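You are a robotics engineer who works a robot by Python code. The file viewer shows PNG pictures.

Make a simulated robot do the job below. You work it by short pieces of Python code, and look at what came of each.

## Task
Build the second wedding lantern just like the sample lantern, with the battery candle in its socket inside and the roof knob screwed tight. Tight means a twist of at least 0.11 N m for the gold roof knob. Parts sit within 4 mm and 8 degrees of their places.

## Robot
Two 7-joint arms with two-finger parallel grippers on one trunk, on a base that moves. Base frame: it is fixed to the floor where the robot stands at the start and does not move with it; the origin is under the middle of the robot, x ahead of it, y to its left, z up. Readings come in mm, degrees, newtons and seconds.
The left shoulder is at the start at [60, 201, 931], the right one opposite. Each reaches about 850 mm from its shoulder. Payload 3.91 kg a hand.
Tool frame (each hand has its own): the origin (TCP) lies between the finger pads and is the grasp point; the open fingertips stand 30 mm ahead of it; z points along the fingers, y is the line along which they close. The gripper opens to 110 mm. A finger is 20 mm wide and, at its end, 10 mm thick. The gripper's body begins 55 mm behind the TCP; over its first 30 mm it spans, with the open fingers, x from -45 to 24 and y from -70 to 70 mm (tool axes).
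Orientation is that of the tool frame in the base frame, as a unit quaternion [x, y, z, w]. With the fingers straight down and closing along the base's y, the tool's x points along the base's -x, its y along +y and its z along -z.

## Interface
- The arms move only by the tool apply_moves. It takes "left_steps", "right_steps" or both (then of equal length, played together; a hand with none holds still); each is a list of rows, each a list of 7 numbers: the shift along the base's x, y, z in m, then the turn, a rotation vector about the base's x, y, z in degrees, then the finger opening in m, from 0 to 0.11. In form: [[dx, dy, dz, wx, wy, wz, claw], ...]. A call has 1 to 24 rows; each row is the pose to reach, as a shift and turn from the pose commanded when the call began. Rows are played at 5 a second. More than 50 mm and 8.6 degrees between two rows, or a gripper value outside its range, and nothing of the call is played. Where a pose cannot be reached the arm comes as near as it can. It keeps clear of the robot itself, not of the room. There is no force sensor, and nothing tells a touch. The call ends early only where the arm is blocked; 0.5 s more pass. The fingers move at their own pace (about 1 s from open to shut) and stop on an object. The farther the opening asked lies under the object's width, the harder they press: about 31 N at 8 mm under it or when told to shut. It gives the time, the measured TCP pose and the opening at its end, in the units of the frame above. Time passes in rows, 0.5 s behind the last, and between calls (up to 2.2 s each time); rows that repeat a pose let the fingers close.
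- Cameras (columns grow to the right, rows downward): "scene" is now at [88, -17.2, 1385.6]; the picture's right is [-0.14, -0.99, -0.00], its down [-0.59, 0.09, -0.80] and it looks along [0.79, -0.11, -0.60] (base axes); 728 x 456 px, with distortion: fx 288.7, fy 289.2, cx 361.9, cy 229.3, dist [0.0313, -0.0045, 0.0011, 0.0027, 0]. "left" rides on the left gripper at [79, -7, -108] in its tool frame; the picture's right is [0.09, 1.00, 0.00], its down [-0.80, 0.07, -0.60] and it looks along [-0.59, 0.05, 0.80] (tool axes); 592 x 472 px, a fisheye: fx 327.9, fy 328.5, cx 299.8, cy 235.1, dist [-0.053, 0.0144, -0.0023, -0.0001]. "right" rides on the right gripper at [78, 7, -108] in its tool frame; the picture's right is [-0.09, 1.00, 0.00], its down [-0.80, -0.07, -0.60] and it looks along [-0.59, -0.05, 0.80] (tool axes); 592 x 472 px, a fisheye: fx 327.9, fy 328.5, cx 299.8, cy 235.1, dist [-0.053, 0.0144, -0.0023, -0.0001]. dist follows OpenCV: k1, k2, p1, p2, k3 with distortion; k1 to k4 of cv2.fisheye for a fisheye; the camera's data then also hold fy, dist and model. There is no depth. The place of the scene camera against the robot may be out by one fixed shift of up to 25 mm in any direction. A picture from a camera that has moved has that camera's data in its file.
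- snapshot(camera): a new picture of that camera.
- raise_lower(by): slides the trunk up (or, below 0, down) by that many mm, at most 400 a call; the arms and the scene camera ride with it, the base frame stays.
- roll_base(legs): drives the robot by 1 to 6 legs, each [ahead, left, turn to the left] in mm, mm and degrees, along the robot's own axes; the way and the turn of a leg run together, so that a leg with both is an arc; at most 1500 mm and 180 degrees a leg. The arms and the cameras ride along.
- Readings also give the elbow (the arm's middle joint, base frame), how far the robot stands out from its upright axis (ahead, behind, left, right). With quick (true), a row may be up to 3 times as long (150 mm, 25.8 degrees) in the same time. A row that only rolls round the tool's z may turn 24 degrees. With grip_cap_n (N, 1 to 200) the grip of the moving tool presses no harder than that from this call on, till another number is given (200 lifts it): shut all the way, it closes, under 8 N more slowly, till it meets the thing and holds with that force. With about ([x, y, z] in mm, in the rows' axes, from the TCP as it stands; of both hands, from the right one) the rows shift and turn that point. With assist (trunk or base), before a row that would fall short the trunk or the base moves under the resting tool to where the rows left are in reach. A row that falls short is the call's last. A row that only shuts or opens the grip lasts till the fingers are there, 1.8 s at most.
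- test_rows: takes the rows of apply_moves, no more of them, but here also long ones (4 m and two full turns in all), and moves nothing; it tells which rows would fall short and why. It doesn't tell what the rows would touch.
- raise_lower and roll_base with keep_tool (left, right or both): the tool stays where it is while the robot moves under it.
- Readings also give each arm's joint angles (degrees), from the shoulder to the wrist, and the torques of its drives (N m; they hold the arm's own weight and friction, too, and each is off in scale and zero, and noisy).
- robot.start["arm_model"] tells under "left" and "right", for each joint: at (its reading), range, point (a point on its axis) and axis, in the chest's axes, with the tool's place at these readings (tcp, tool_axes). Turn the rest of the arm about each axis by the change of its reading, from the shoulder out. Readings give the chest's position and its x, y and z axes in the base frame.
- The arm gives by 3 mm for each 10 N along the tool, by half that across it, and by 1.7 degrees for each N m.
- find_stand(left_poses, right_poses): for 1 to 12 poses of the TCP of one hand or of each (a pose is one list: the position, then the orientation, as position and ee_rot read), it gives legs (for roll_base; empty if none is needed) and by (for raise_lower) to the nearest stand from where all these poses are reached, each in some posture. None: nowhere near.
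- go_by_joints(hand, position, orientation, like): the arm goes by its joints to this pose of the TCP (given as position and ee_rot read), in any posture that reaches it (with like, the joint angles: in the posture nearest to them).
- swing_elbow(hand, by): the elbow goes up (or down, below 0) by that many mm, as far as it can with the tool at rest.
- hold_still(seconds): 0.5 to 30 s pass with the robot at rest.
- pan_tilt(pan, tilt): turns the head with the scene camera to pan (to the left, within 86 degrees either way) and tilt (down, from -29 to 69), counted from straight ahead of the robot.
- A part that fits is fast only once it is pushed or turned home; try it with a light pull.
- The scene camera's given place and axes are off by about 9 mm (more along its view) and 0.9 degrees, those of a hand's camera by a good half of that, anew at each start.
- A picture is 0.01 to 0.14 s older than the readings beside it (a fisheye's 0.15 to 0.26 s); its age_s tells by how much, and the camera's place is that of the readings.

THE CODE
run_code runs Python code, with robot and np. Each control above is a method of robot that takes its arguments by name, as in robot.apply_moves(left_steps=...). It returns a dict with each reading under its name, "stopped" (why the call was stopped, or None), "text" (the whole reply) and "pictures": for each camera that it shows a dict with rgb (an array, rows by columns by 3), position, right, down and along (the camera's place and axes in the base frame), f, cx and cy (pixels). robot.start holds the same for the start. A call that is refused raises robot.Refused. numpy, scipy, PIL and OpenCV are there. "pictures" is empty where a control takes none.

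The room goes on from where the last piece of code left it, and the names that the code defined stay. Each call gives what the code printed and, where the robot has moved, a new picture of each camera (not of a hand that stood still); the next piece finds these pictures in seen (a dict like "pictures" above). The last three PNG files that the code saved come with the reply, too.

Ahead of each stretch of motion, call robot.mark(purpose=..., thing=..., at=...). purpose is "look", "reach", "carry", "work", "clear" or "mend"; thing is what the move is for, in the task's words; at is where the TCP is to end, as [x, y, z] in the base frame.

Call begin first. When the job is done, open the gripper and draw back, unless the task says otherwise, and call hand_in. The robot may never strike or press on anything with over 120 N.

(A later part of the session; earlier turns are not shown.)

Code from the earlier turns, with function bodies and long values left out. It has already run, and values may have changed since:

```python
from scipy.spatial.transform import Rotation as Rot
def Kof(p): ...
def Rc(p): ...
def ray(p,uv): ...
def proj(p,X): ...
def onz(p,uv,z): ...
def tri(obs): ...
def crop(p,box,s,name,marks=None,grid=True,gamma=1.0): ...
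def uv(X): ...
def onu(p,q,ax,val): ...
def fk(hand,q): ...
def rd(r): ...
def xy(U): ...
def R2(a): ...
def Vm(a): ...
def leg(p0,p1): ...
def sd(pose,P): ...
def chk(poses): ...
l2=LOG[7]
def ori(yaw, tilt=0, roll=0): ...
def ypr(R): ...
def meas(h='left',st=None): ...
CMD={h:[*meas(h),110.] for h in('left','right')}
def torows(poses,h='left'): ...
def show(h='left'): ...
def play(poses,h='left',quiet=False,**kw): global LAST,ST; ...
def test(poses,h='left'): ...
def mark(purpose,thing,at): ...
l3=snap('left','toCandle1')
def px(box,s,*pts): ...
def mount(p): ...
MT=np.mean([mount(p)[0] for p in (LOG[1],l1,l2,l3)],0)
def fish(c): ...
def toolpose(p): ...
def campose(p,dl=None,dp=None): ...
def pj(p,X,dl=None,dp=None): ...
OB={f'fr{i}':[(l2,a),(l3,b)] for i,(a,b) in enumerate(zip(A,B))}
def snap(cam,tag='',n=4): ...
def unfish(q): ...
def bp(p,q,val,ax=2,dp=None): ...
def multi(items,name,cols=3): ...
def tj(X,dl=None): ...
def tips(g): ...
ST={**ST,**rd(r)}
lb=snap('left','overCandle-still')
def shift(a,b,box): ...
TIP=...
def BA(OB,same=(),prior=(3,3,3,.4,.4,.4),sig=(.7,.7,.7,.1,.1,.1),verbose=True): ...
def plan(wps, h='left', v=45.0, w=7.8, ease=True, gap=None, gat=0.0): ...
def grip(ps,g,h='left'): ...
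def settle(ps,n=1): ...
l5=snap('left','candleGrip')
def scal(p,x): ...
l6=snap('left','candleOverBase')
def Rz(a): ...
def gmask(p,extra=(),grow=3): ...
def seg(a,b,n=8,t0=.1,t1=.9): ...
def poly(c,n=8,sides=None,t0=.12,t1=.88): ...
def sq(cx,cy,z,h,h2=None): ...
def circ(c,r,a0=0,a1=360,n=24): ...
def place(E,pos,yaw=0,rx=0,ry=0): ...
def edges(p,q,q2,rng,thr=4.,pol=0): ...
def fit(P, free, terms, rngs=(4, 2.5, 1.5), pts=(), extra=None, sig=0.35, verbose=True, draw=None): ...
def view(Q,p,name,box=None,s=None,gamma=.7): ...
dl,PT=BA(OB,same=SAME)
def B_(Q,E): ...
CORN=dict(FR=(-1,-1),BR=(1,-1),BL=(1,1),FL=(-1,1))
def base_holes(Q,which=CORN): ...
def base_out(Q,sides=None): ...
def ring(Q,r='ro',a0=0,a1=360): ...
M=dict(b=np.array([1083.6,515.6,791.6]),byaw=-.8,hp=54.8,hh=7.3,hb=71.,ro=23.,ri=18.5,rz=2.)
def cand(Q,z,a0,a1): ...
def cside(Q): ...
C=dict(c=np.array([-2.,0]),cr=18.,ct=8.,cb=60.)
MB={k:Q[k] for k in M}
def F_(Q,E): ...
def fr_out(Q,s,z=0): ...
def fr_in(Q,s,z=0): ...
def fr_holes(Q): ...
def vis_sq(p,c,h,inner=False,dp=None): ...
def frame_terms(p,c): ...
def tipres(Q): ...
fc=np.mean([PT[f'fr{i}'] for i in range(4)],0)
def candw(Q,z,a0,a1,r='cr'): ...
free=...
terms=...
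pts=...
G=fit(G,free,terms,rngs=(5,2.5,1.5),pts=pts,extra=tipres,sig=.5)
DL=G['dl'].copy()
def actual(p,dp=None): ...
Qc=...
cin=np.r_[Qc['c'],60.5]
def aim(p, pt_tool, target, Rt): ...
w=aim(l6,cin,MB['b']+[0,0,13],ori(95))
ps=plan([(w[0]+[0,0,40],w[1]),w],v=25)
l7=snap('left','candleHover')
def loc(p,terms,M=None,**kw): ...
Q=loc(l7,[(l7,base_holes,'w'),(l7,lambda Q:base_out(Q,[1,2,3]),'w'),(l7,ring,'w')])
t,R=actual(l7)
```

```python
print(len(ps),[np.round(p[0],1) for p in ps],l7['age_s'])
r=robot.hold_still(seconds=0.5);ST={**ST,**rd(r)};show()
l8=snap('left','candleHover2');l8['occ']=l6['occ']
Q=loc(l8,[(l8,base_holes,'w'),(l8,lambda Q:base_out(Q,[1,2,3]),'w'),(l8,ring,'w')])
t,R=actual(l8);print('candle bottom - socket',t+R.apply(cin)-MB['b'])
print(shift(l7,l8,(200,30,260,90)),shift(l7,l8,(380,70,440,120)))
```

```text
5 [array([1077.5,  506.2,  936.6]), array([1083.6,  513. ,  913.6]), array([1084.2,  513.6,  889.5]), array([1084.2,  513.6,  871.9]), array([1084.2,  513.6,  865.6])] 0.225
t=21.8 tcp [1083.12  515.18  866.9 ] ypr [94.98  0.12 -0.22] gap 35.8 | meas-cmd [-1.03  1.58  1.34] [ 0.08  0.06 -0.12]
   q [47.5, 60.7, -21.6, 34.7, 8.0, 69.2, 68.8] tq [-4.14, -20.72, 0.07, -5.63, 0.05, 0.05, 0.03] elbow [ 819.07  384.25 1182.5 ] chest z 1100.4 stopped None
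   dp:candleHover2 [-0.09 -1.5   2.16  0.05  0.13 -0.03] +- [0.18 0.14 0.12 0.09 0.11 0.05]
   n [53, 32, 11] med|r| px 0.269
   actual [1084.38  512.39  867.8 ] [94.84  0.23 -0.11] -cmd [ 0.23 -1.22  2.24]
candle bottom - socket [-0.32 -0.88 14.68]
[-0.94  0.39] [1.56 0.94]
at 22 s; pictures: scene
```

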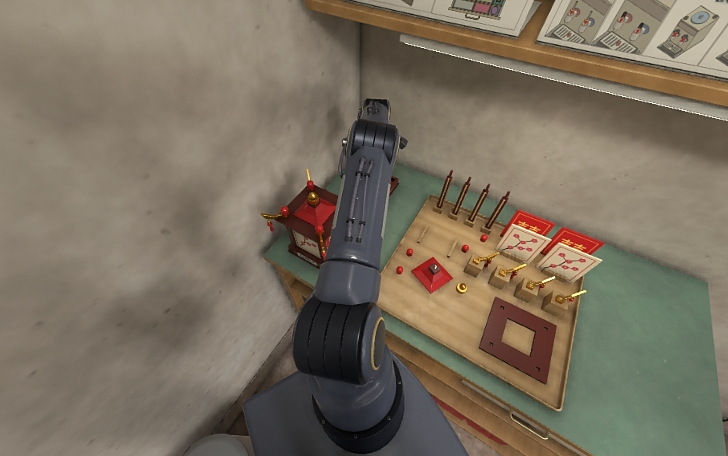

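```python
G['fh']=4.2;G['fp']=55.
def fr_holes(Q): return F_(Q,np.concatenate([poly(sq(a*Q['fp'],b*Q['fp'],0,Q['fh']),3,t0=.3,t1=.7) for a,b in CORN.values()],1))
G2={k:v for k,v in G.items() if k!='_v'}
for p in (l2,l3,lb,l5,l6,l8): G2['dp:'+p['tag']]=np.zeros(6);free['dp:'+p['tag']]=[.7,.7,.7,.12,.12,.12]
free['dp:'+l6['tag']]=[3,3,.7,.15,.15,.6];free['dp:'+l3['tag']]=[2,2,2,.15,.15,.5]
free.update(fh=1,fp=2)
terms2=terms+[(l8,base_holes,'w'),(l8,lambda Q:base_out(Q,[1,2,3]),'w')]+[(p,fr_holes,'w',dict(rng=1.5)) for p in(l3,lb,l5)]
G2=fit(G2,free,terms2,rngs=(4,2.5,1.5),pts=pts,extra=tipres,sig=.5,verbose=False)
for k in ['b','byaw','hp','hh','hb','dl','f','fo','fi','fp','fh','tz']+[k for k in G2 if k[:3]=='dp:']: print(k,np.round(G2[k],2))
view(G2,l5,'a.png')
```

```text
b [1084.12  517.28  791.49]
byaw -0.74
hp 54.92
hh 8.27
hb 71.66
dl [ -0.49  -5.31 -11.05  -0.58  -0.1   -0.01]
f [820.56 -62.35 769.33]
fo 78.05
fi 35.27
fp 55.08
fh 4.05
tz 30.07
dp:stand [-0.15 -1.03  0.24 -0.03  0.03 -0.12]
dp:toCandle1 [ 0.82 -0.14 -0.08 -0.12 -0.03  0.16]
dp:overCandle-still [-0.24  1.03 -0.74  0.05  0.    0.06]
dp:candleGrip [ 0.29 -0.1   0.46 -0.05 -0.03  0.07]
dp:candleOverBase [-0.04  1.62 -1.04 -0.07  0.1   0.18]
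dp:candleHover2 [-0.04 -0.04  1.11  0.01  0.07  0.04]
at 22 s; pictures: a.png
```

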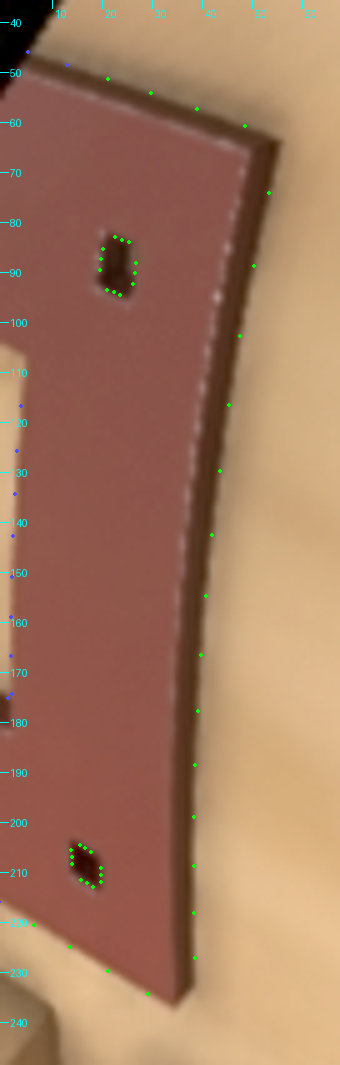

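```python
DL=G2['dl'].copy()
for p in(l2,l3,lb,l5,l6,l8): p['dp']=G2['dp:'+p['tag']];p.pop('msk',None)
for k in MB: MB[k]=G2[k]
MB.update(hp=55.,hb=71.8,hh=8.27)
for n in PT:
    if n in G2: PT[n]=G2[n]
def settle(ps,n=2): return ps+[ps[-1]]*n
def candfit(p,**kw):
    return fit(dict(c=np.array([-2.,0]),cr=18.1,ct=5.6,cb=60.5),dict(c=5),[(p,lambda Q:cand(Q,'ct',115,155),'t',dict(nomask=1)),(p,lambda Q:cand(Q,'ct',205,245),'t',dict(nomask=1)),(p,lambda Q:cand(Q,'cb',-75,75),'t',dict(nomask=1))],rngs=(4,2,1.5),**kw)
cin=np.r_[candfit(l8)['c'],60.5]
def bterms(p,sides=(1,2,3),which=CORN): return [(p,lambda Q:base_holes(Q,which),'w'),(p,lambda Q:base_out(Q,list(sides)),'w')]
loc(l8,bterms(l8));t,R=actual(l8);print('candle bottom - socket',t+R.apply(cin)-MB['b'])
wS=aim(l8,cin,MB['b'],ori(95))
mark('work','battery candle',wS[0])
ps=[(wS[0]+[0,0,z],wS[1],0.) for z in (9,5,2,-1,-4)]
play(settle(ps))
l9=snap('left','candlePress');l9['occ']=l6['occ']
Q=loc(l9,bterms(l9));t,R=actual(l9);print('candle bottom - socket',t+R.apply(cin)-MB['b'],'candle shift px',shift(l8,l9,(280,175,340,250)))
view(Q,l9,'a.png')
```

```text
c [-3.1   0.13] +- [0.06 0.07]
   n [20, 20, 20] med|r| px 0.562
   dp:candleHover2 [ 0.1  -0.2   1.49  0.03  0.14  0.04] +- [0.19 0.14 0.11 0.09 0.11 0.04]
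   n [53, 32] med|r| px 0.215
   actual [1084.58  513.69  867.14] [94.91  0.22 -0.1 ] -cmd [0.42 0.09 1.58]
candle bottom - socket [ 0.16 -0.27 15.16]
t=23.2 tcp [1082.44  514.75  851.9 ] ypr [95.46 -0.26 -0.38] gap 35.8 | meas-cmd [-1.65  0.63  5.49] [-0.06 -0.21  0.27]
   q [48.4, 62.5, -21.2, 33.7, 8.5, 68.3, 68.9] tq [-2.95, -15.45, -0.13, -3.58, -0.06, -0.17, 0.04] elbow [ 820.98  386.05 1172.5 ] chest z 1099.4 stopped None
   dp:candlePress [ 0.02  0.34 -1.6   0.1   0.06 -0.06] +- [0.17 0.12 0.1  0.1  0.12 0.04]
   n [54, 29] med|r| px 0.214
   actual [1084.04  514.53  852.28] [95.45 -0.13 -0.26] -cmd [-0.05  0.41  5.87]
candle bottom - socket [-0.21  0.21  0.29] candle shift px [0.02 0.02]
at 23 s; pictures: scene, left, a.png
```

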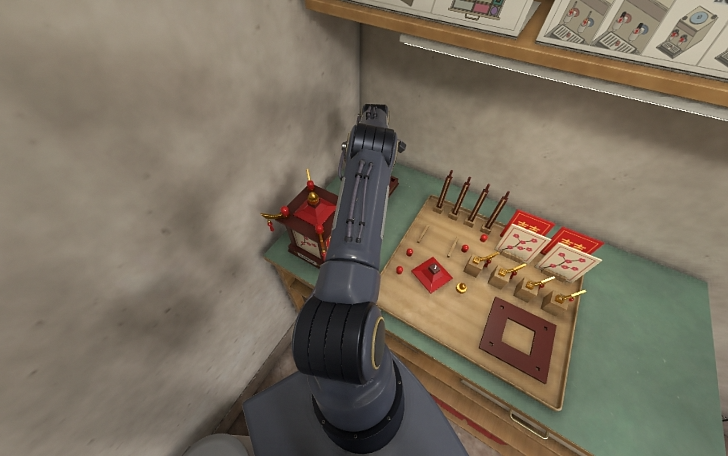

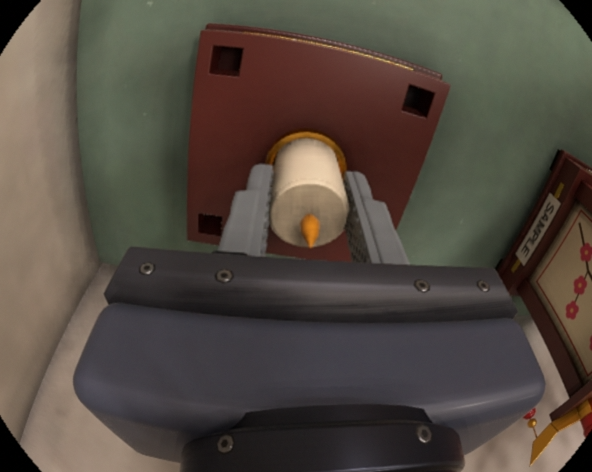

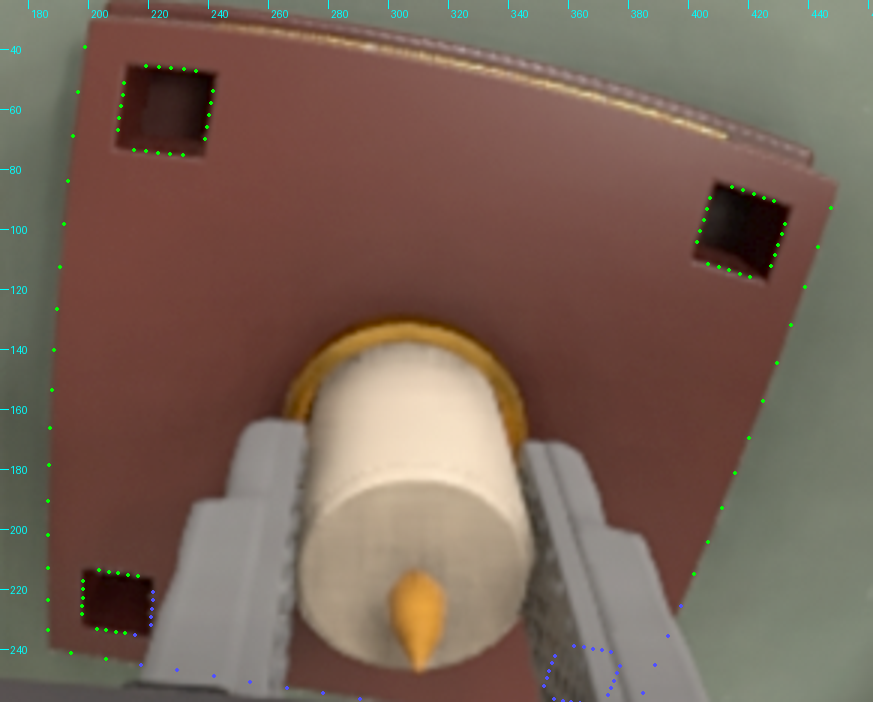

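```python
mark('work','battery candle',wS[0]+[0,0,3])
play(settle([(wS[0]+[0,0,z],wS[1],0.) for z in (0,3)]))
l10=snap('left','candlePull');l10['occ']=l6['occ']
Q=loc(l10,bterms(l10));t,R=actual(l10);print('candle bottom - socket',t+R.apply(cin)-MB['b'],'candle shift px',shift(l8,l10,(280,175,340,250)))
print('sample shift',shift(l9,l10,(505,150,580,290)),'base shift',shift(l9,l10,(390,70,455,130)))
```

```text
t=24.1 tcp [1082.33  515.91  852.5 ] ypr [95.46 -0.26 -0.38] gap 35.8 | meas-cmd [-1.76  1.79 -0.91] [-0.06 -0.21  0.27]
   q [48.2, 61.9, -21.2, 34.3, 8.5, 68.3, 68.8] tq [-4.87, -21.51, -0.12, -5.99, 0.02, 0.12, 0.11] elbow [ 822.46  388.97 1174.2 ] chest z 1101.0 stopped None
   dp:candlePull [0.11 1.3  0.2  0.11 0.01 0.01] +- [0.17 0.13 0.11 0.1  0.12 0.04]
   n [54, 29] med|r| px 0.219
   actual [1083.89  515.37  853.91] [95.48 -0.26 -0.23] -cmd [-0.2   1.25  0.5 ]
candle bottom - socket [-0.38  0.91  1.91] candle shift px [0.02 0.01]
sample shift [-0.68 -1.72] base shift [-0.98 -1.8 ]
at 24 s; pictures: scene
```

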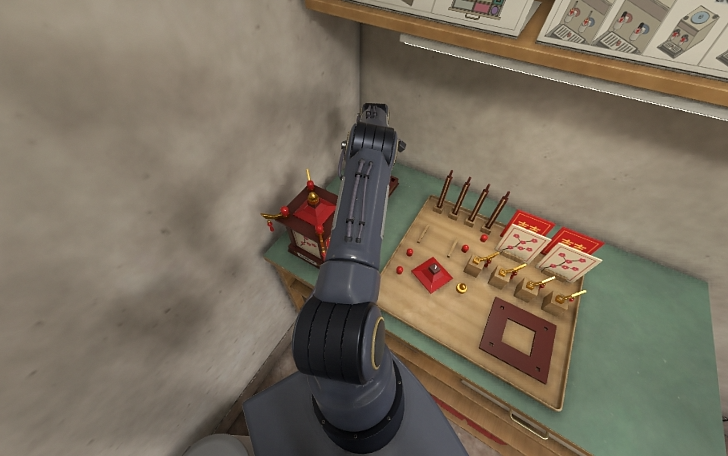

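```python
mark('work','battery candle',wS[0])
w0=wS[0]+[0,-.5,0]
play(settle([(w0+[0,0,z],wS[1],0.) for z in (-2,-6,-10)]),grip_cap_n=35)
l11=snap('left','candlePress2');l11['occ']=l6['occ']
Q=loc(l11,bterms(l11));t,R=actual(l11);print('candle bottom - socket',t+R.apply(cin)-MB['b'],'candle shift px',shift(l8,l11,(280,175,340,250)))
play(settle([(w0+[0,0,z],wS[1],0.) for z in (-3,3)]))
l12=snap('left','candlePull2');l12['occ']=l6['occ']
Q=loc(l12,bterms(l12));t,R=actual(l12);print('candle bottom - socket',t+R.apply(cin)-MB['b'],'candle shift px',shift(l8,l12,(280,175,340,250)))
```

```text
t=25.2 tcp [1083.24  514.46  852.3 ] ypr [95.46 -0.1  -0.35] gap 35.4 | meas-cmd [-0.85  0.85 11.89] [ 0.09 -0.17  0.27]
   q [48.4, 62.8, -21.3, 33.1, 8.5, 68.6, 69.1] tq [-2.2, -11.64, 0.28, -1.05, 0.06, -0.63, 0.03] elbow [ 819.67  385.53 1170.4 ] chest z 1100.5 stopped None
   dp:candlePress2 [-1.1   0.25 -0.23  0.17  0.04  0.07] +- [0.17 0.12 0.1  0.1  0.12 0.04]
   n [54, 29] med|r| px 0.205
   actual [1084.18  514.11  852.22] [95.42 -0.01 -0.26] -cmd [ 0.09  0.49 11.81]
candle bottom - socket [-0.08 -0.09  0.23] candle shift px [0.01 0.01]
t=26.1 tcp [1082.26  514.66  854.5 ] ypr [95.46 -0.2  -0.28] gap 35.4 | meas-cmd [-1.83  1.04  1.09] [-0.01 -0.11  0.27]
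   q [48.1, 61.8, -21.3, 34.6, 8.4, 68.2, 68.9] tq [-4.23, -20.26, 0.07, -6.05, 0.02, 0.06, 0.12] elbow [ 821.56  388.54 1174.2 ] chest z 1101.2 stopped None
   dp:candlePull2 [ 0.7   1.52 -0.6   0.14  0.05 -0.08] +- [0.17 0.12 0.1  0.1  0.11 0.04]
   n [54, 29] med|r| px 0.165
   actual [1083.47  514.27  853.96] [95.45 -0.19 -0.12] -cmd [-0.62  0.65  0.55]
candle bottom - socket [-0.91 -0.13  1.96] candle shift px [0.   0.01]
at 26 s; pictures: scene
```

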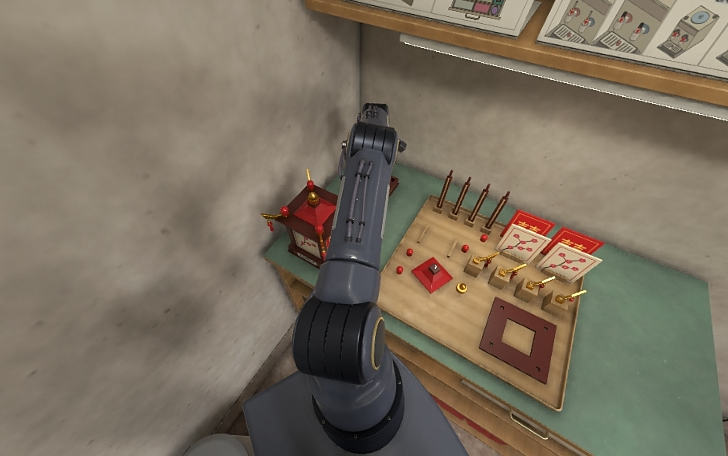

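```python
mark('clear','battery candle',wS[0])
play([(w0+[.4,0,0],wS[1],0.),(w0+[.4,0,0],wS[1],62.)])
print('back edge',bp(l9,[(80,30),(78,120),(86,200),(102,262)],759,dp=l9['dp']))
print('left edge',bp(l6,[(128,222),(170,228),(215,232)],759,dp=l6['dp']))
multi([(lb,(60,400,200,472),6),(l5,(50,400,190,472),6)],'a.png',cols=1)
crop(l2,(340,140,520,275),7,'b.png',gamma=.8)
```

```text
t=27.0 tcp [1082.24  513.77  851.2 ] ypr [95.39 -0.16 -0.03] gap 62.3 | meas-cmd [-2.24  0.15  0.79] [0.01 0.15 0.21]
   q [48.2, 62.3, -21.2, 34.1, 8.5, 68.3, 69.0] tq [-3.89, -20.97, -0.21, -5.47, -0.01, 0.0, 0.03] elbow [ 820.87  387.21 1171.7 ] chest z 1101.4 stopped None
back edge [[1261.65  441.46  759.  ]
 [1263.72  514.25  759.  ]
 [1265.89  588.92  759.  ]
 [1263.14  661.86  759.  ]]
left edge [[1264.76  666.64  759.  ]
 [1205.42  666.65  759.  ]
 [1147.66  663.27  759.  ]]
at 27 s; pictures: scene, left, a.png, b.png
```

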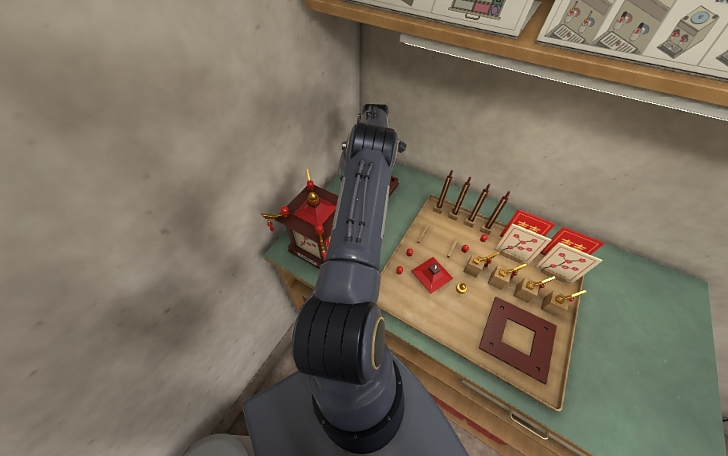

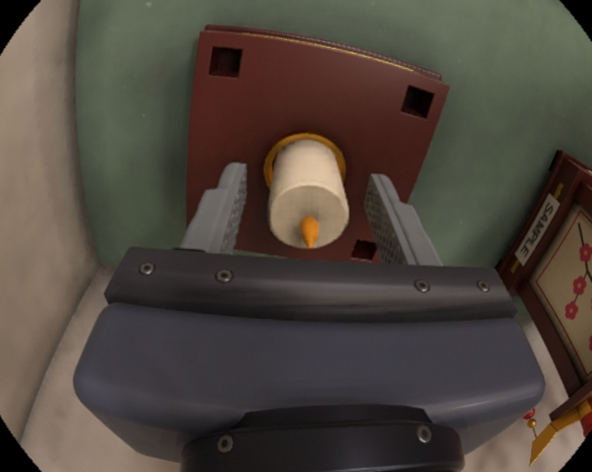

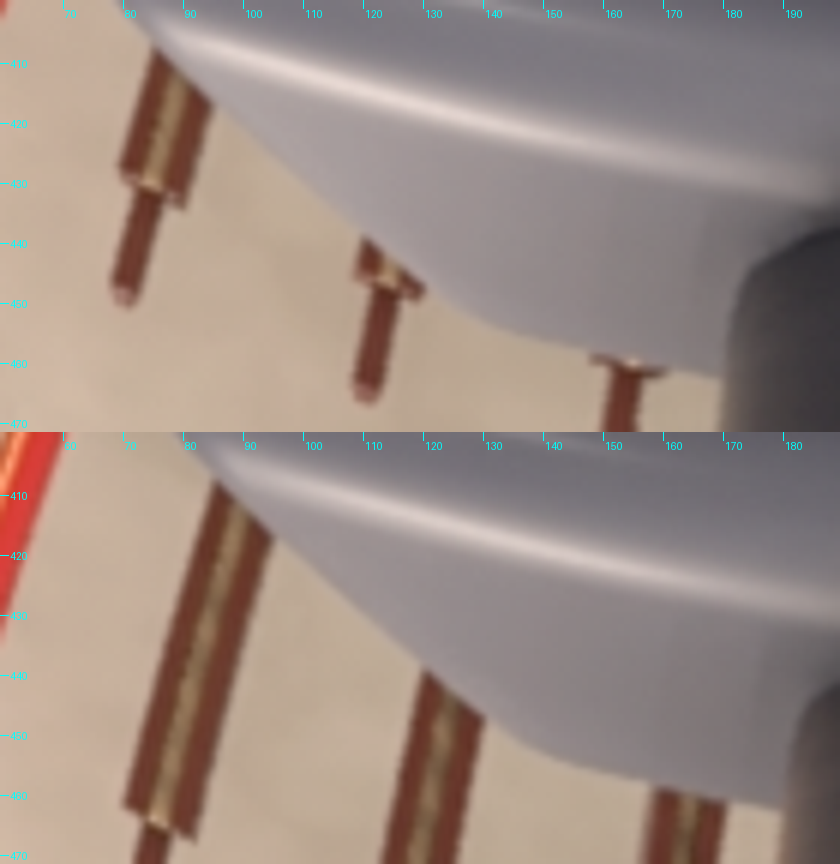

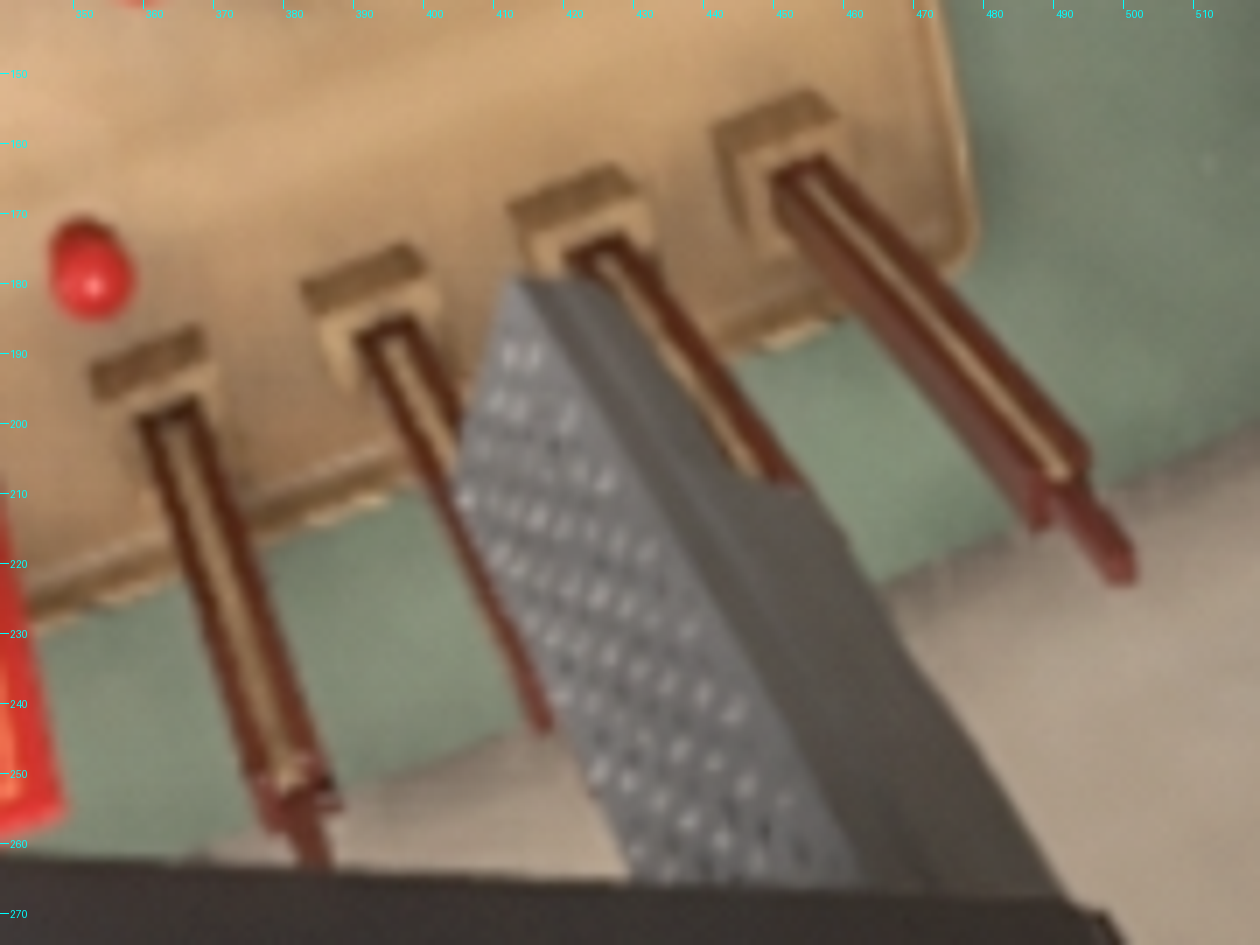

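```python
def tri2(obs):
    A=np.zeros((3,3));b=np.zeros(3)
    for p,q in obs:
        o,R=campose(p,None,p.get('dp'));d=R@unfish(q)[0];Mx=np.eye(3)-np.outer(d,d);A+=Mx;b+=Mx@o
    X=np.linalg.solve(A,b);return X,[np.round(pj(p,X,None,p.get('dp'))-q,1) for p,q in obs]
X,e=tri2([(l2,(380.5,248.5)),(lb,(85,429.5)),(l5,(76,464))]);print('post4 front top',X,e)
print('post1 front top',bp(l2,(490.7,206),X[2],dp=l2['dp']),'foot',bp(l2,[(452.5,162.5),(424,174),(394,185.5),(363.5,197.5)],X[0],0,dp=l2['dp']))
print('tip4',bp(lb,(80,450),X[0]+8,0,dp=lb['dp']),'tip1',bp(l2,(500,221.5),X[0]+8,0,dp=l2['dp']))
```

```text
post4 front top [1108.69  105.36  912.81] [array([-0.6,  0.2]), array([0.2, 0. ]), array([0.4, 0.3])]
post1 front top [1112.43  271.21  912.81] foot [[1108.69  269.12  781.74]
 [1108.69  214.5   782.48]
 [1108.69  160.12  781.28]
 [1108.69  105.7   780.67]]
tip4 [1116.69  104.88  942.46] tip1 [1116.69  269.63  942.76]
at 27 s; pictures: none, as the robot has not moved
```

```python
PR=np.array([[1117,269.5],[1117,214.5],[1117,160],[1117,105.]])
R1=ori(0,20);g1=np.r_[PR[0],900]
def back(p,R,d): return np.array(p,float)-R.apply([0,0,d])
ps=plan([((1083,508,905),ori(88,2)),((1075,400,965),ori(45,10)),((1075,290,985),ori(8,18)),(back(g1,R1,60),R1)],gap=40,gat=.4);test(ps)
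mark('reach','corner post',g1)
play(settle(ps))
p1=snap('left','prePost1')
crop(p1,(60,60,400,280),4.5,'a.png',gamma=.75)
```

```text
14 rows: every row is in reach
t=30.4 tcp [1094.86  271.06  958.1 ] ypr [-0.1  20.09 -0.04] gap 40.6 | meas-cmd [-1.62  1.56  1.72] [-0.04 -0.09 -0.1 ]
   q [22.6, 38.2, -9.8, 76.3, -17.9, 36.6, 11.0] tq [-4.92, -15.82, 1.52, -4.71, -0.02, -0.44, 0.06] elbow [ 766.01  307.09 1323.3 ] chest z 1101.4 stopped None
at 30 s; pictures: scene, left, a.png
```

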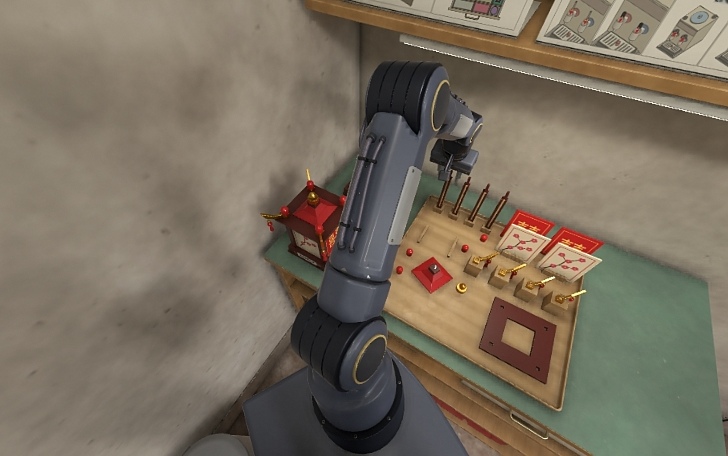

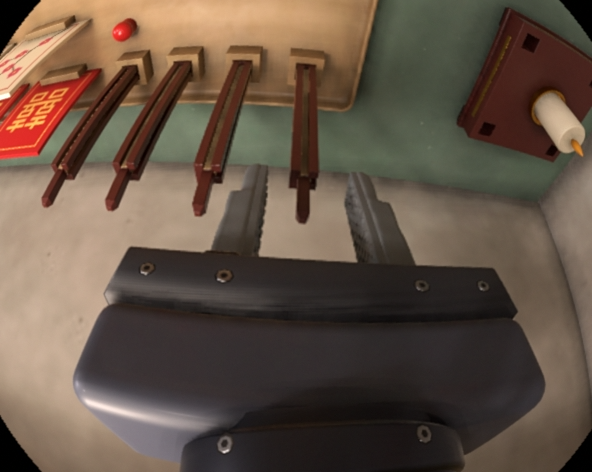

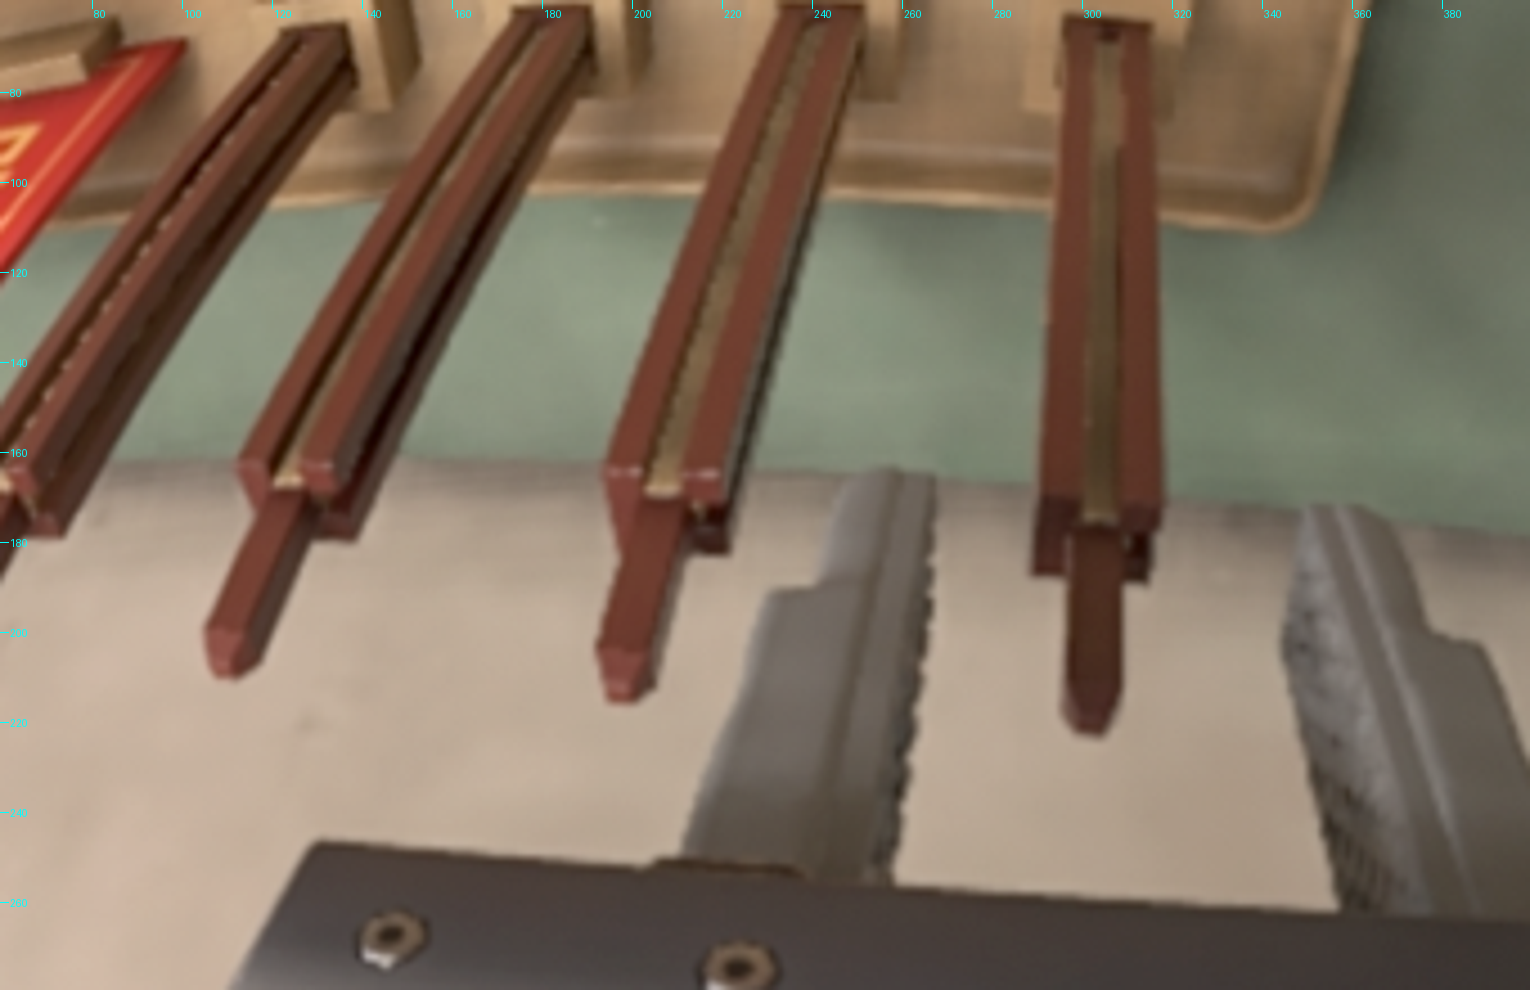

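```python
def sil_idx(o,h=8.):
    c=sq(0,0,0,h)[:,:2];d=-o[:2];a=np.arctan2(d[0]*(c[:,1]-o[1])-d[1]*(c[:,0]-o[0]),(c-o[:2])@d);return int(np.argmin(a)),int(np.argmax(a))
def vedges(idx,h,z0,z1,n):
    c0=sq(0,0,z0,h);c1=sq(0,0,z1,h);return np.concatenate([seg(c0[i],c1[i],n,0,1) for i in idx],1)
def topedges(sides,h,z):
    c=sq(0,0,z,h);return np.concatenate([np.concatenate([seg(c[i],c[(i+1)%4],2,.08,.2),seg(c[i],c[(i+1)%4],2,.8,.92)],1) for i in sides],1)
# post frame: origin at the middle of the shoulder top, z up
def rackpost_terms(p,i,zlo=-125,top=()):
    o=campose(p,None,p.get('dp'))[0]-np.r_[PR[i],913];idx=sil_idx(o)
    W=lambda Q,E:place(E,np.r_[Q[f'P{i}'][:2],Q['pz']],Q[f'P{i}'][2],Q[f'P{i}'][3],Q[f'P{i}'][4])
    T=[(p,lambda Q:W(Q,vedges(idx,Q['pw'],zlo,-4,16)),'w'),(p,lambda Q:W(Q,vedges(idx,Q['pinw'],15,24,4)),'w')]
    if top: T.append((p,lambda Q:W(Q,topedges(top,Q['pw'],0)),'w',dict(rng=2)))
    return T
p1['dp']=np.zeros(6)
PM=dict(MB,pz=913.,pw=8.,pinw=3.6,**{f'P{i}':np.r_[PR[i],0,0,0] for i in range(4)});PM['dp:prePost1']=np.zeros(6)
T=rackpost_terms(p1,0,top=(1,3))+rackpost_terms(p1,1,top=(3,))+rackpost_terms(p1,2)+rackpost_terms(p1,3)+rackpost_terms(l2,0)+rackpost_terms(l2,3)+rackpost_terms(lb,3,-30)+rackpost_terms(l5,3,-60)+rackpost_terms(l5,2,-50)+rackpost_terms(l5,1,-40)
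p1['occ']=[[(530,90),(555,88),(590,140),(560,160),(530,120)]]
T+=[(p1,lambda Q:base_holes(Q,['FR','BR','BL']),'w'),(p1,lambda Q:base_out(Q,[1]),'w')]
fr_=dict(pz=3,pw=.5,pinw=.5,**{f'P{i}':[3,3,1,.5,.5] for i in range(4)});fr_['dp:prePost1']=[1,1,1,.12,.12,.12]
PM=fit(PM,fr_,T,rngs=(4,2.5,1.5))
view(PM,p1,'a.png',box=(30,0,592,240),s=3)
```

```text
pz 914.74 +- 0.9
   pw 7.69 +- 0.03
   pinw 3.31 +- 0.03
   P0 [1116.42  270.08   -0.31    0.01   -0.24] +- [0.67 0.33 0.47 0.1  0.27]
   P1 [1115.34  214.76   -1.31   -0.42   -0.66] +- [0.67 0.19 0.62 0.16 0.41]
   P2 [1115.07  159.48    0.67    0.02    0.04] +- [0.6  0.23 0.86 0.27 0.35]
   P3 [1113.86  104.83   -1.51    0.03    0.03] +- [0.57 0.1  0.49 0.1  0.16]
   dp:prePost1 [-0.82  1.69  1.08 -0.03 -0.08 -0.14] +- [0.35 0.32 0.45 0.08 0.08 0.07]
   n [32, 8, 8, 32, 8, 4, 31, 8, 32, 8, 32, 8, 32, 0, 26, 8, 31, 0, 16, 0, 0, 0, 46, 16] med|r| px 0.113
at 30 s; pictures: a.png
```

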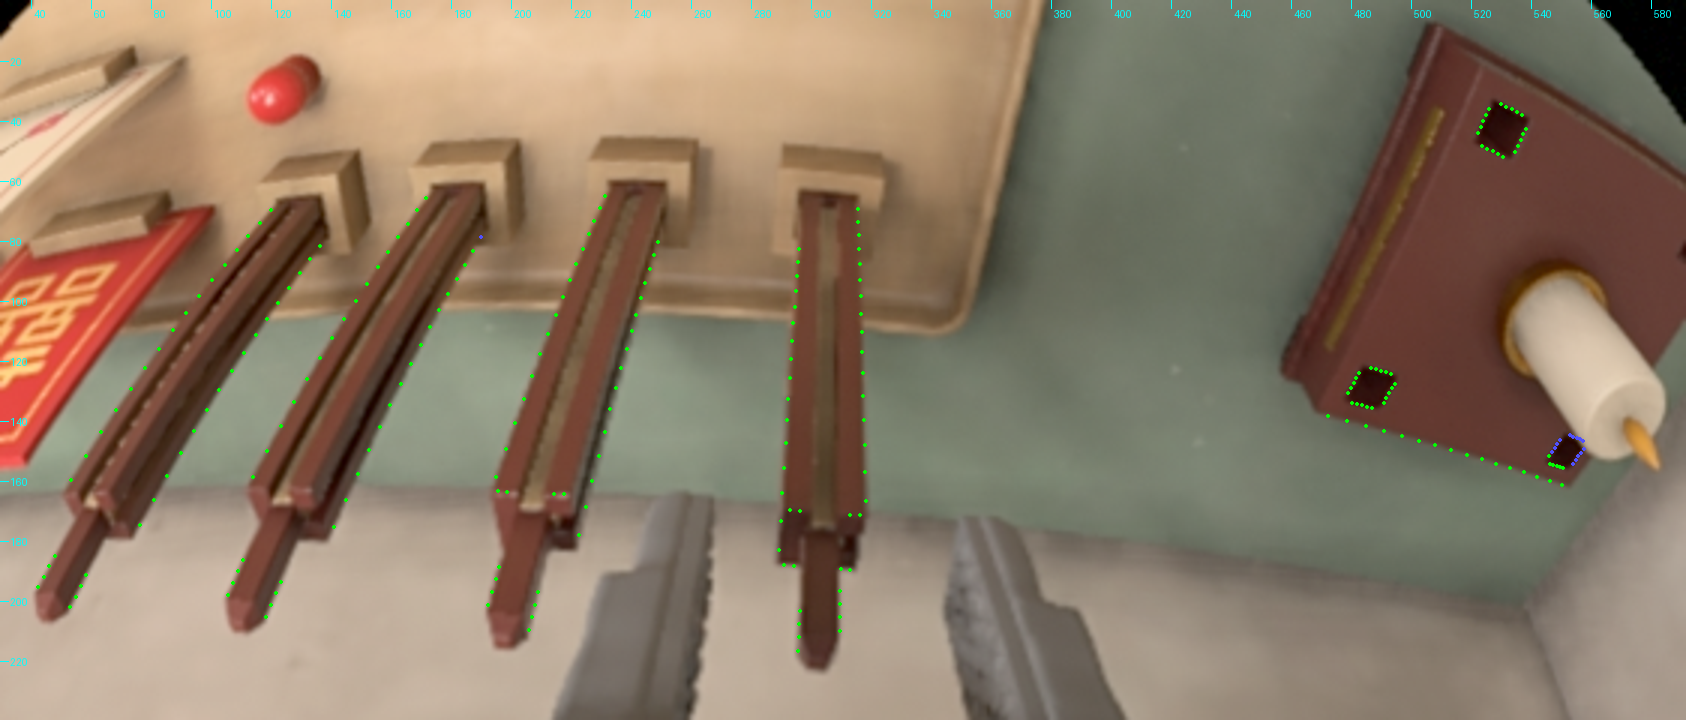

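```python
p1['dp']=PM['dp:prePost1']
for i in range(4): PR[i]=PM[f'P{i}'][:2]
PZ=PM['pz']
print(actual(p1)[0]-p1['cmd'][0])
w=aim(p1,np.zeros(3),np.r_[PR[0],PZ-13],ori(-.3,20))
play(settle(grip(plan([w],v=20),0),1),grip_cap_n=35)
p2=snap('left','gripPost1')
crop(p2,(230,40,390,270),5,'a.png',gamma=.7)
```

```text
[-3.52  1.75  1.66]
t=32.7 tcp [1118.08  268.61  899.3 ] ypr [ 0.03 19.86 -0.12] gap 15.2 | meas-cmd [-1.87  0.28 -0.79] [-0.24  0.11  0.07]
   q [25.2, 47.3, -9.3, 69.8, -17.1, 33.6, 10.2] tq [-4.86, -17.81, 1.36, -4.73, 0.01, -0.4, 0.0] elbow [ 801.47  301.51 1278.9 ] chest z 1101.4 stopped None
at 33 s; pictures: scene, left, a.png
```

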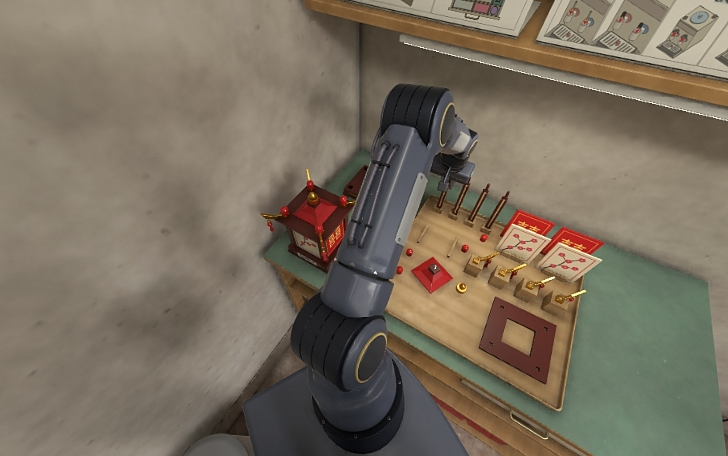

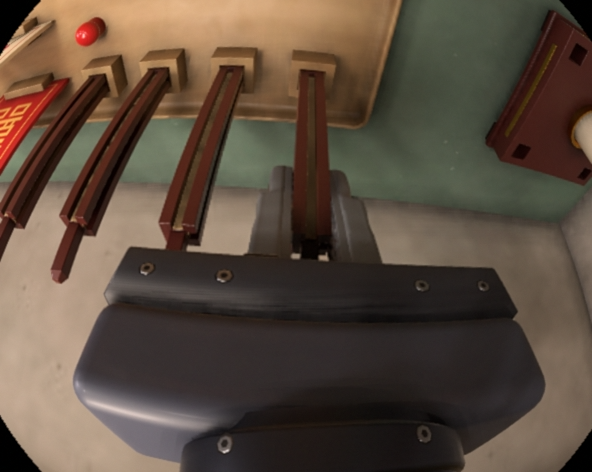

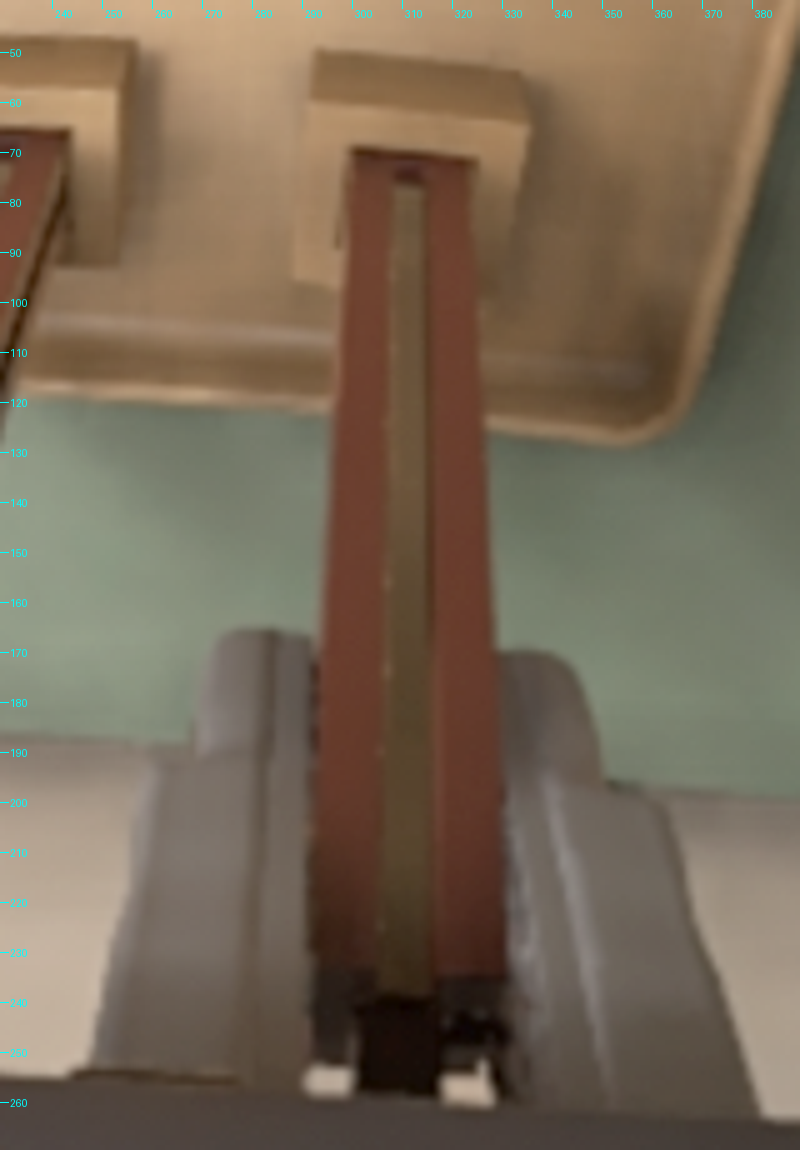

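```python
p2['dp']=np.zeros(6)
PM={k:v for k,v in PM.items() if k!='_v'}
T=rackpost_terms(p2,1,top=(3,))+rackpost_terms(p2,2)+rackpost_terms(p2,3)+[(p2,lambda Q:base_holes(Q,['FR','BR']),'w'),(p2,lambda Q:base_out(Q,[1]),'w')]
Q=loc(p2,T,M=PM);t,R=actual(p2)
print('post top in tool',R.inv().apply(np.r_[PR[0],PZ]-t))
def hole(k,z=0): return B_(MB,np.array([CORN[k][0]*55,CORN[k][1]*55,z],float))
print({k:hole(k) for k in CORN})
LP=PZ-762.8;print(LP)
pb=R.inv().apply(np.r_[PR[0],762.8]-t);Rin=R.inv()*Rz(-.3)   # post bottom and post frame in the tool
Rt=Rz(MB['byaw'])*Rin.inv()
w=aim(p2,pb,hole('BR',12),Rt);print(w[0],ypr(w[1]))
c0=CMD['left']
ps=plan([(c0[0]+[0,0,28],c0[1]),(c0[0]+[3,25,52],c0[1]),(w[0]+[-3,-30,12],w[1]),w],v=35);test(ps)
mark('carry','corner post',w[0]-[0,0,30])
play(settle(ps))
p3=snap('left','hoverPost1')
crop(p3,(250,30,470,200),6,'a.png',gamma=.7)
```

```text
dp:gripPost1 [-1.21  0.63 -0.95 -0.12  0.08 -0.15] +- [0.11 0.09 0.12 0.04 0.06 0.02]
   n [32, 0, 4, 32, 8, 29, 0, 39, 16] med|r| px 0.158
   actual [1116.99  268.64  900.4 ] [-0.16 19.8  -0.09] -cmd [-2.96  0.31  0.31]
post top in tool [ -4.32   1.41 -13.69]
{'FR': array([1028.41,  463.  ,  791.49]), 'BR': array([1138.4 ,  461.58,  791.49]), 'BL': array([1139.82,  571.57,  791.49]), 'FL': array([1029.83,  572.99,  791.49])}
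151.9419682644318
[1141.92  459.83  940.77] [-0.48 19.96  0.13]
8 rows: every row is in reach
t=34.9 tcp [1140.37  462.05  941.6 ] ypr [-0.58 20.12 -0.07] gap 15.2 | meas-cmd [-1.55  2.23  0.83] [-0.2  -0.15 -0.1 ]
   q [48.2, 47.4, 0.1, 50.0, -8.0, 48.5, -17.2] tq [-4.53, -19.63, 1.6, -5.77, 0.04, -0.28, 0.04] elbow [ 786.49  393.08 1254.7 ] chest z 1101.4 stopped None
at 35 s; pictures: scene, left, a.png
```

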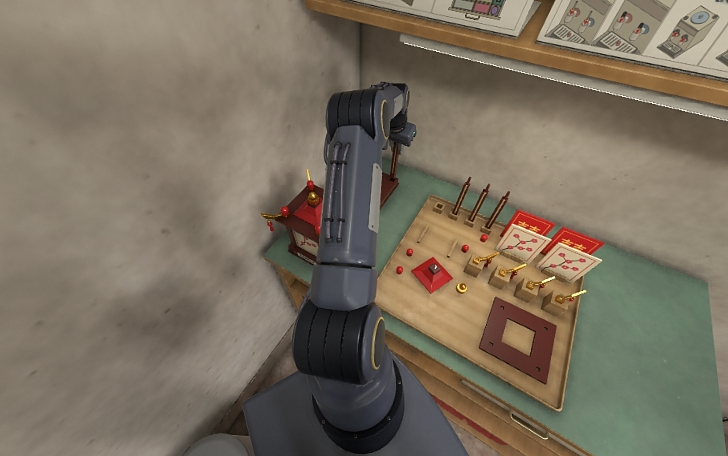

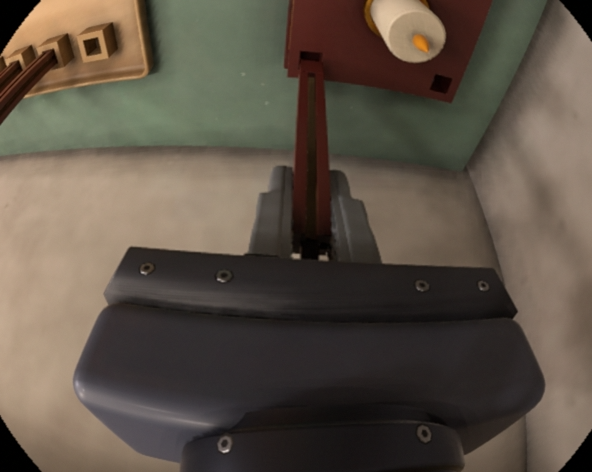

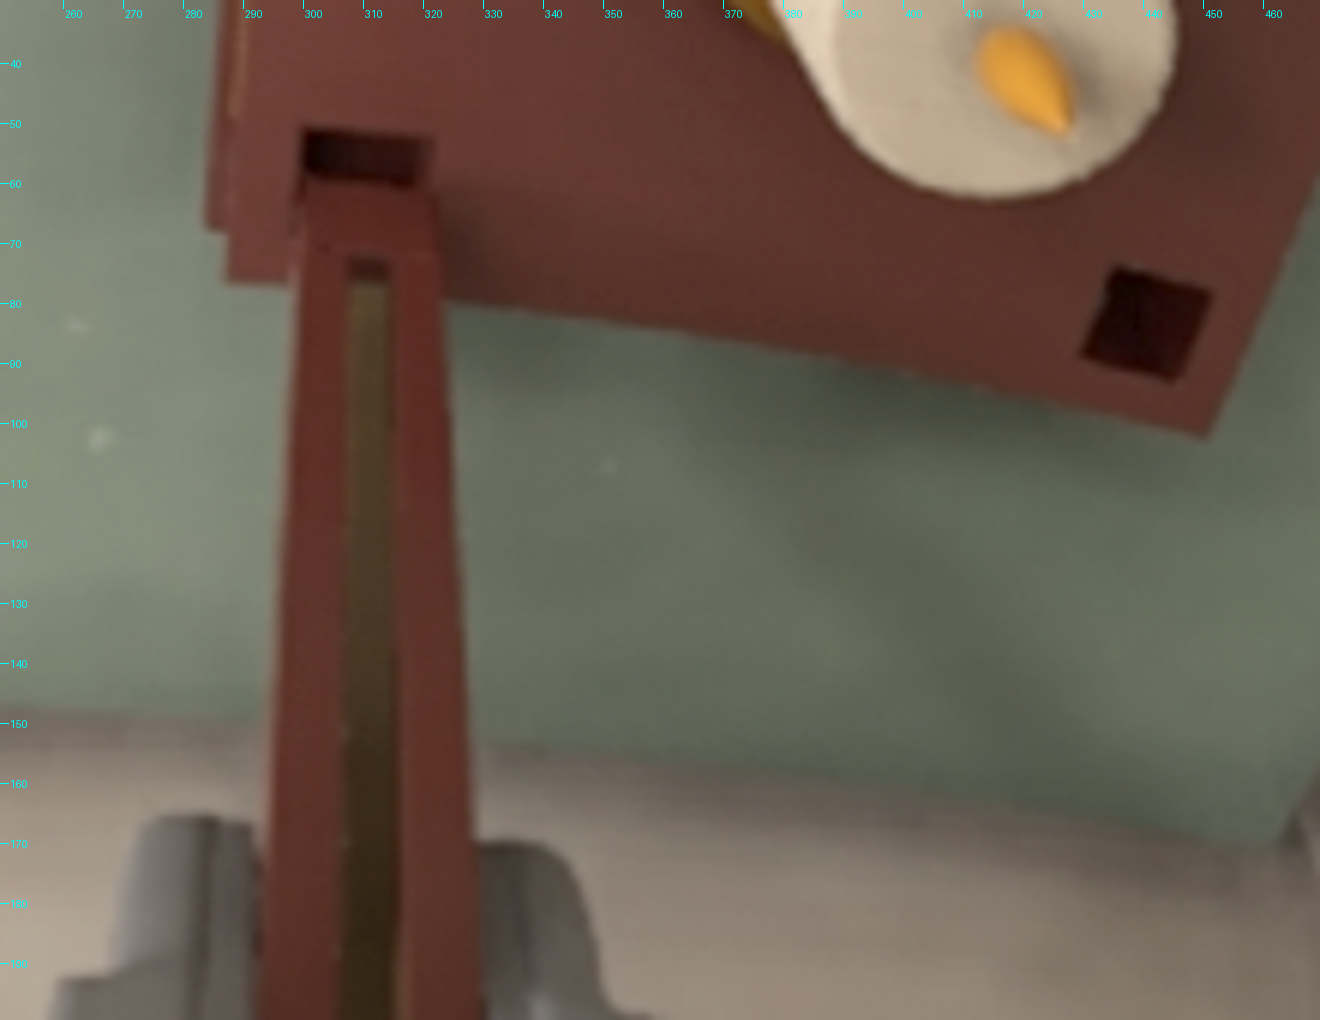

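```python
def H_(Q,E): return (Q['Rin']*Rot.from_rotvec(np.radians(Q['hr']))).apply(np.asarray(E).reshape(-1,3)).reshape(np.shape(E))+Q['ht']
def handpost(p,Rin,top,LP=152.,verbose=True,front=3,sig=(.6,.6,.4)):
    H=dict(Rin=Rin,ht=np.array(top,float),hr=np.zeros(3),pw=7.75,LP=LP)
    idx=(front,(front+1)%4)
    def bottom(Q): c=sq(0,0,-Q['LP'],Q['pw']-.3);return H_(Q,seg(c[idx[0]],c[idx[1]],6,.25,.75))
    o=dict(nomask=1)
    T=[(p,lambda Q:H_(Q,vedges(idx,Q['pw'],-125,-50,16)),'t',o),(p,lambda Q:H_(Q,vedges(idx,Q['pw'],-40,-5,6)),'t',dict(o,rng=1.5)),(p,lambda Q:H_(Q,topedges([front],Q['pw'],0)),'t',o),(p,bottom,'t',o)]
    return fit(H,dict(ht=sig,hr=[.6,.6,.5],pw=.1),T,rngs=(4,2,1.5),verbose=verbose)
top=R.inv().apply(np.r_[PR[0],PZ]-t);top[1]=0
HP=handpost(p3,Rin,top)
view(HP,p3,'a.png',box=(270,40,350,250),s=6)
def occ_post(HP): return tj(H_(HP,np.r_[sq(0,0,0,8),sq(0,0,-152,8)]))
def occ_candle(p): return pj(p,np.r_[circ(MB['b'],24)[0],circ(MB['b']+[0,0,56],18)[0],[MB['b']+[0,0,75]]])
p3['occ']=[occ_post(HP),occ_candle(p3)]
Q=loc(p3,[(p3,lambda Q:base_holes(Q,['BR','BL']),'w'),(p3,lambda Q:base_out(Q,[1,2]),'w')]+rackpost_terms(p3,1),M=PM)
view(Q,p3,'b.png',box=(270,0,500,120),s=6)
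def postinfo(p,HP,k):
    t,R=actual(p);b=t+R.apply(H_(HP,np.array([0,0,-152.])));Rp=R*HP['Rin']*Rot.from_rotvec(np.radians(HP['hr']))
    print('post bottom - hole',b-hole(k),'top - hole',t+R.apply(HP['ht'])-hole(k),'post zyx',Rp.as_euler('ZYX',degrees=True));return b-hole(k)
postinfo(p3,HP,'BR')
```

```text
ht [ -4.29  -0.01 -13.84] +- [0.28 0.11 0.35]
   hr [ 0.18 -0.27  0.05] +- [0.06 0.11 0.49]
   pw 7.92 +- 0.04
   n [32, 11, 2, 6] med|r| px 0.189
   dp:hoverPost1 [-1.34  1.05  0.09 -0.12 -0.04 -0.07] +- [0.31 0.43 0.42 0.12 0.12 0.06]
   n [27, 25, 17, 0] med|r| px 0.133
   actual [1138.77  461.    941.5 ] [-0.64 20.11 -0.07] -cmd [-3.14  1.17  0.73]
post bottom - hole [ 1.18 -0.07 12.5 ] top - hole [ -0.36  -0.57 164.49] post zyx [-0.74 -0.58  0.19]
at 35 s; pictures: a.png, b.png
```

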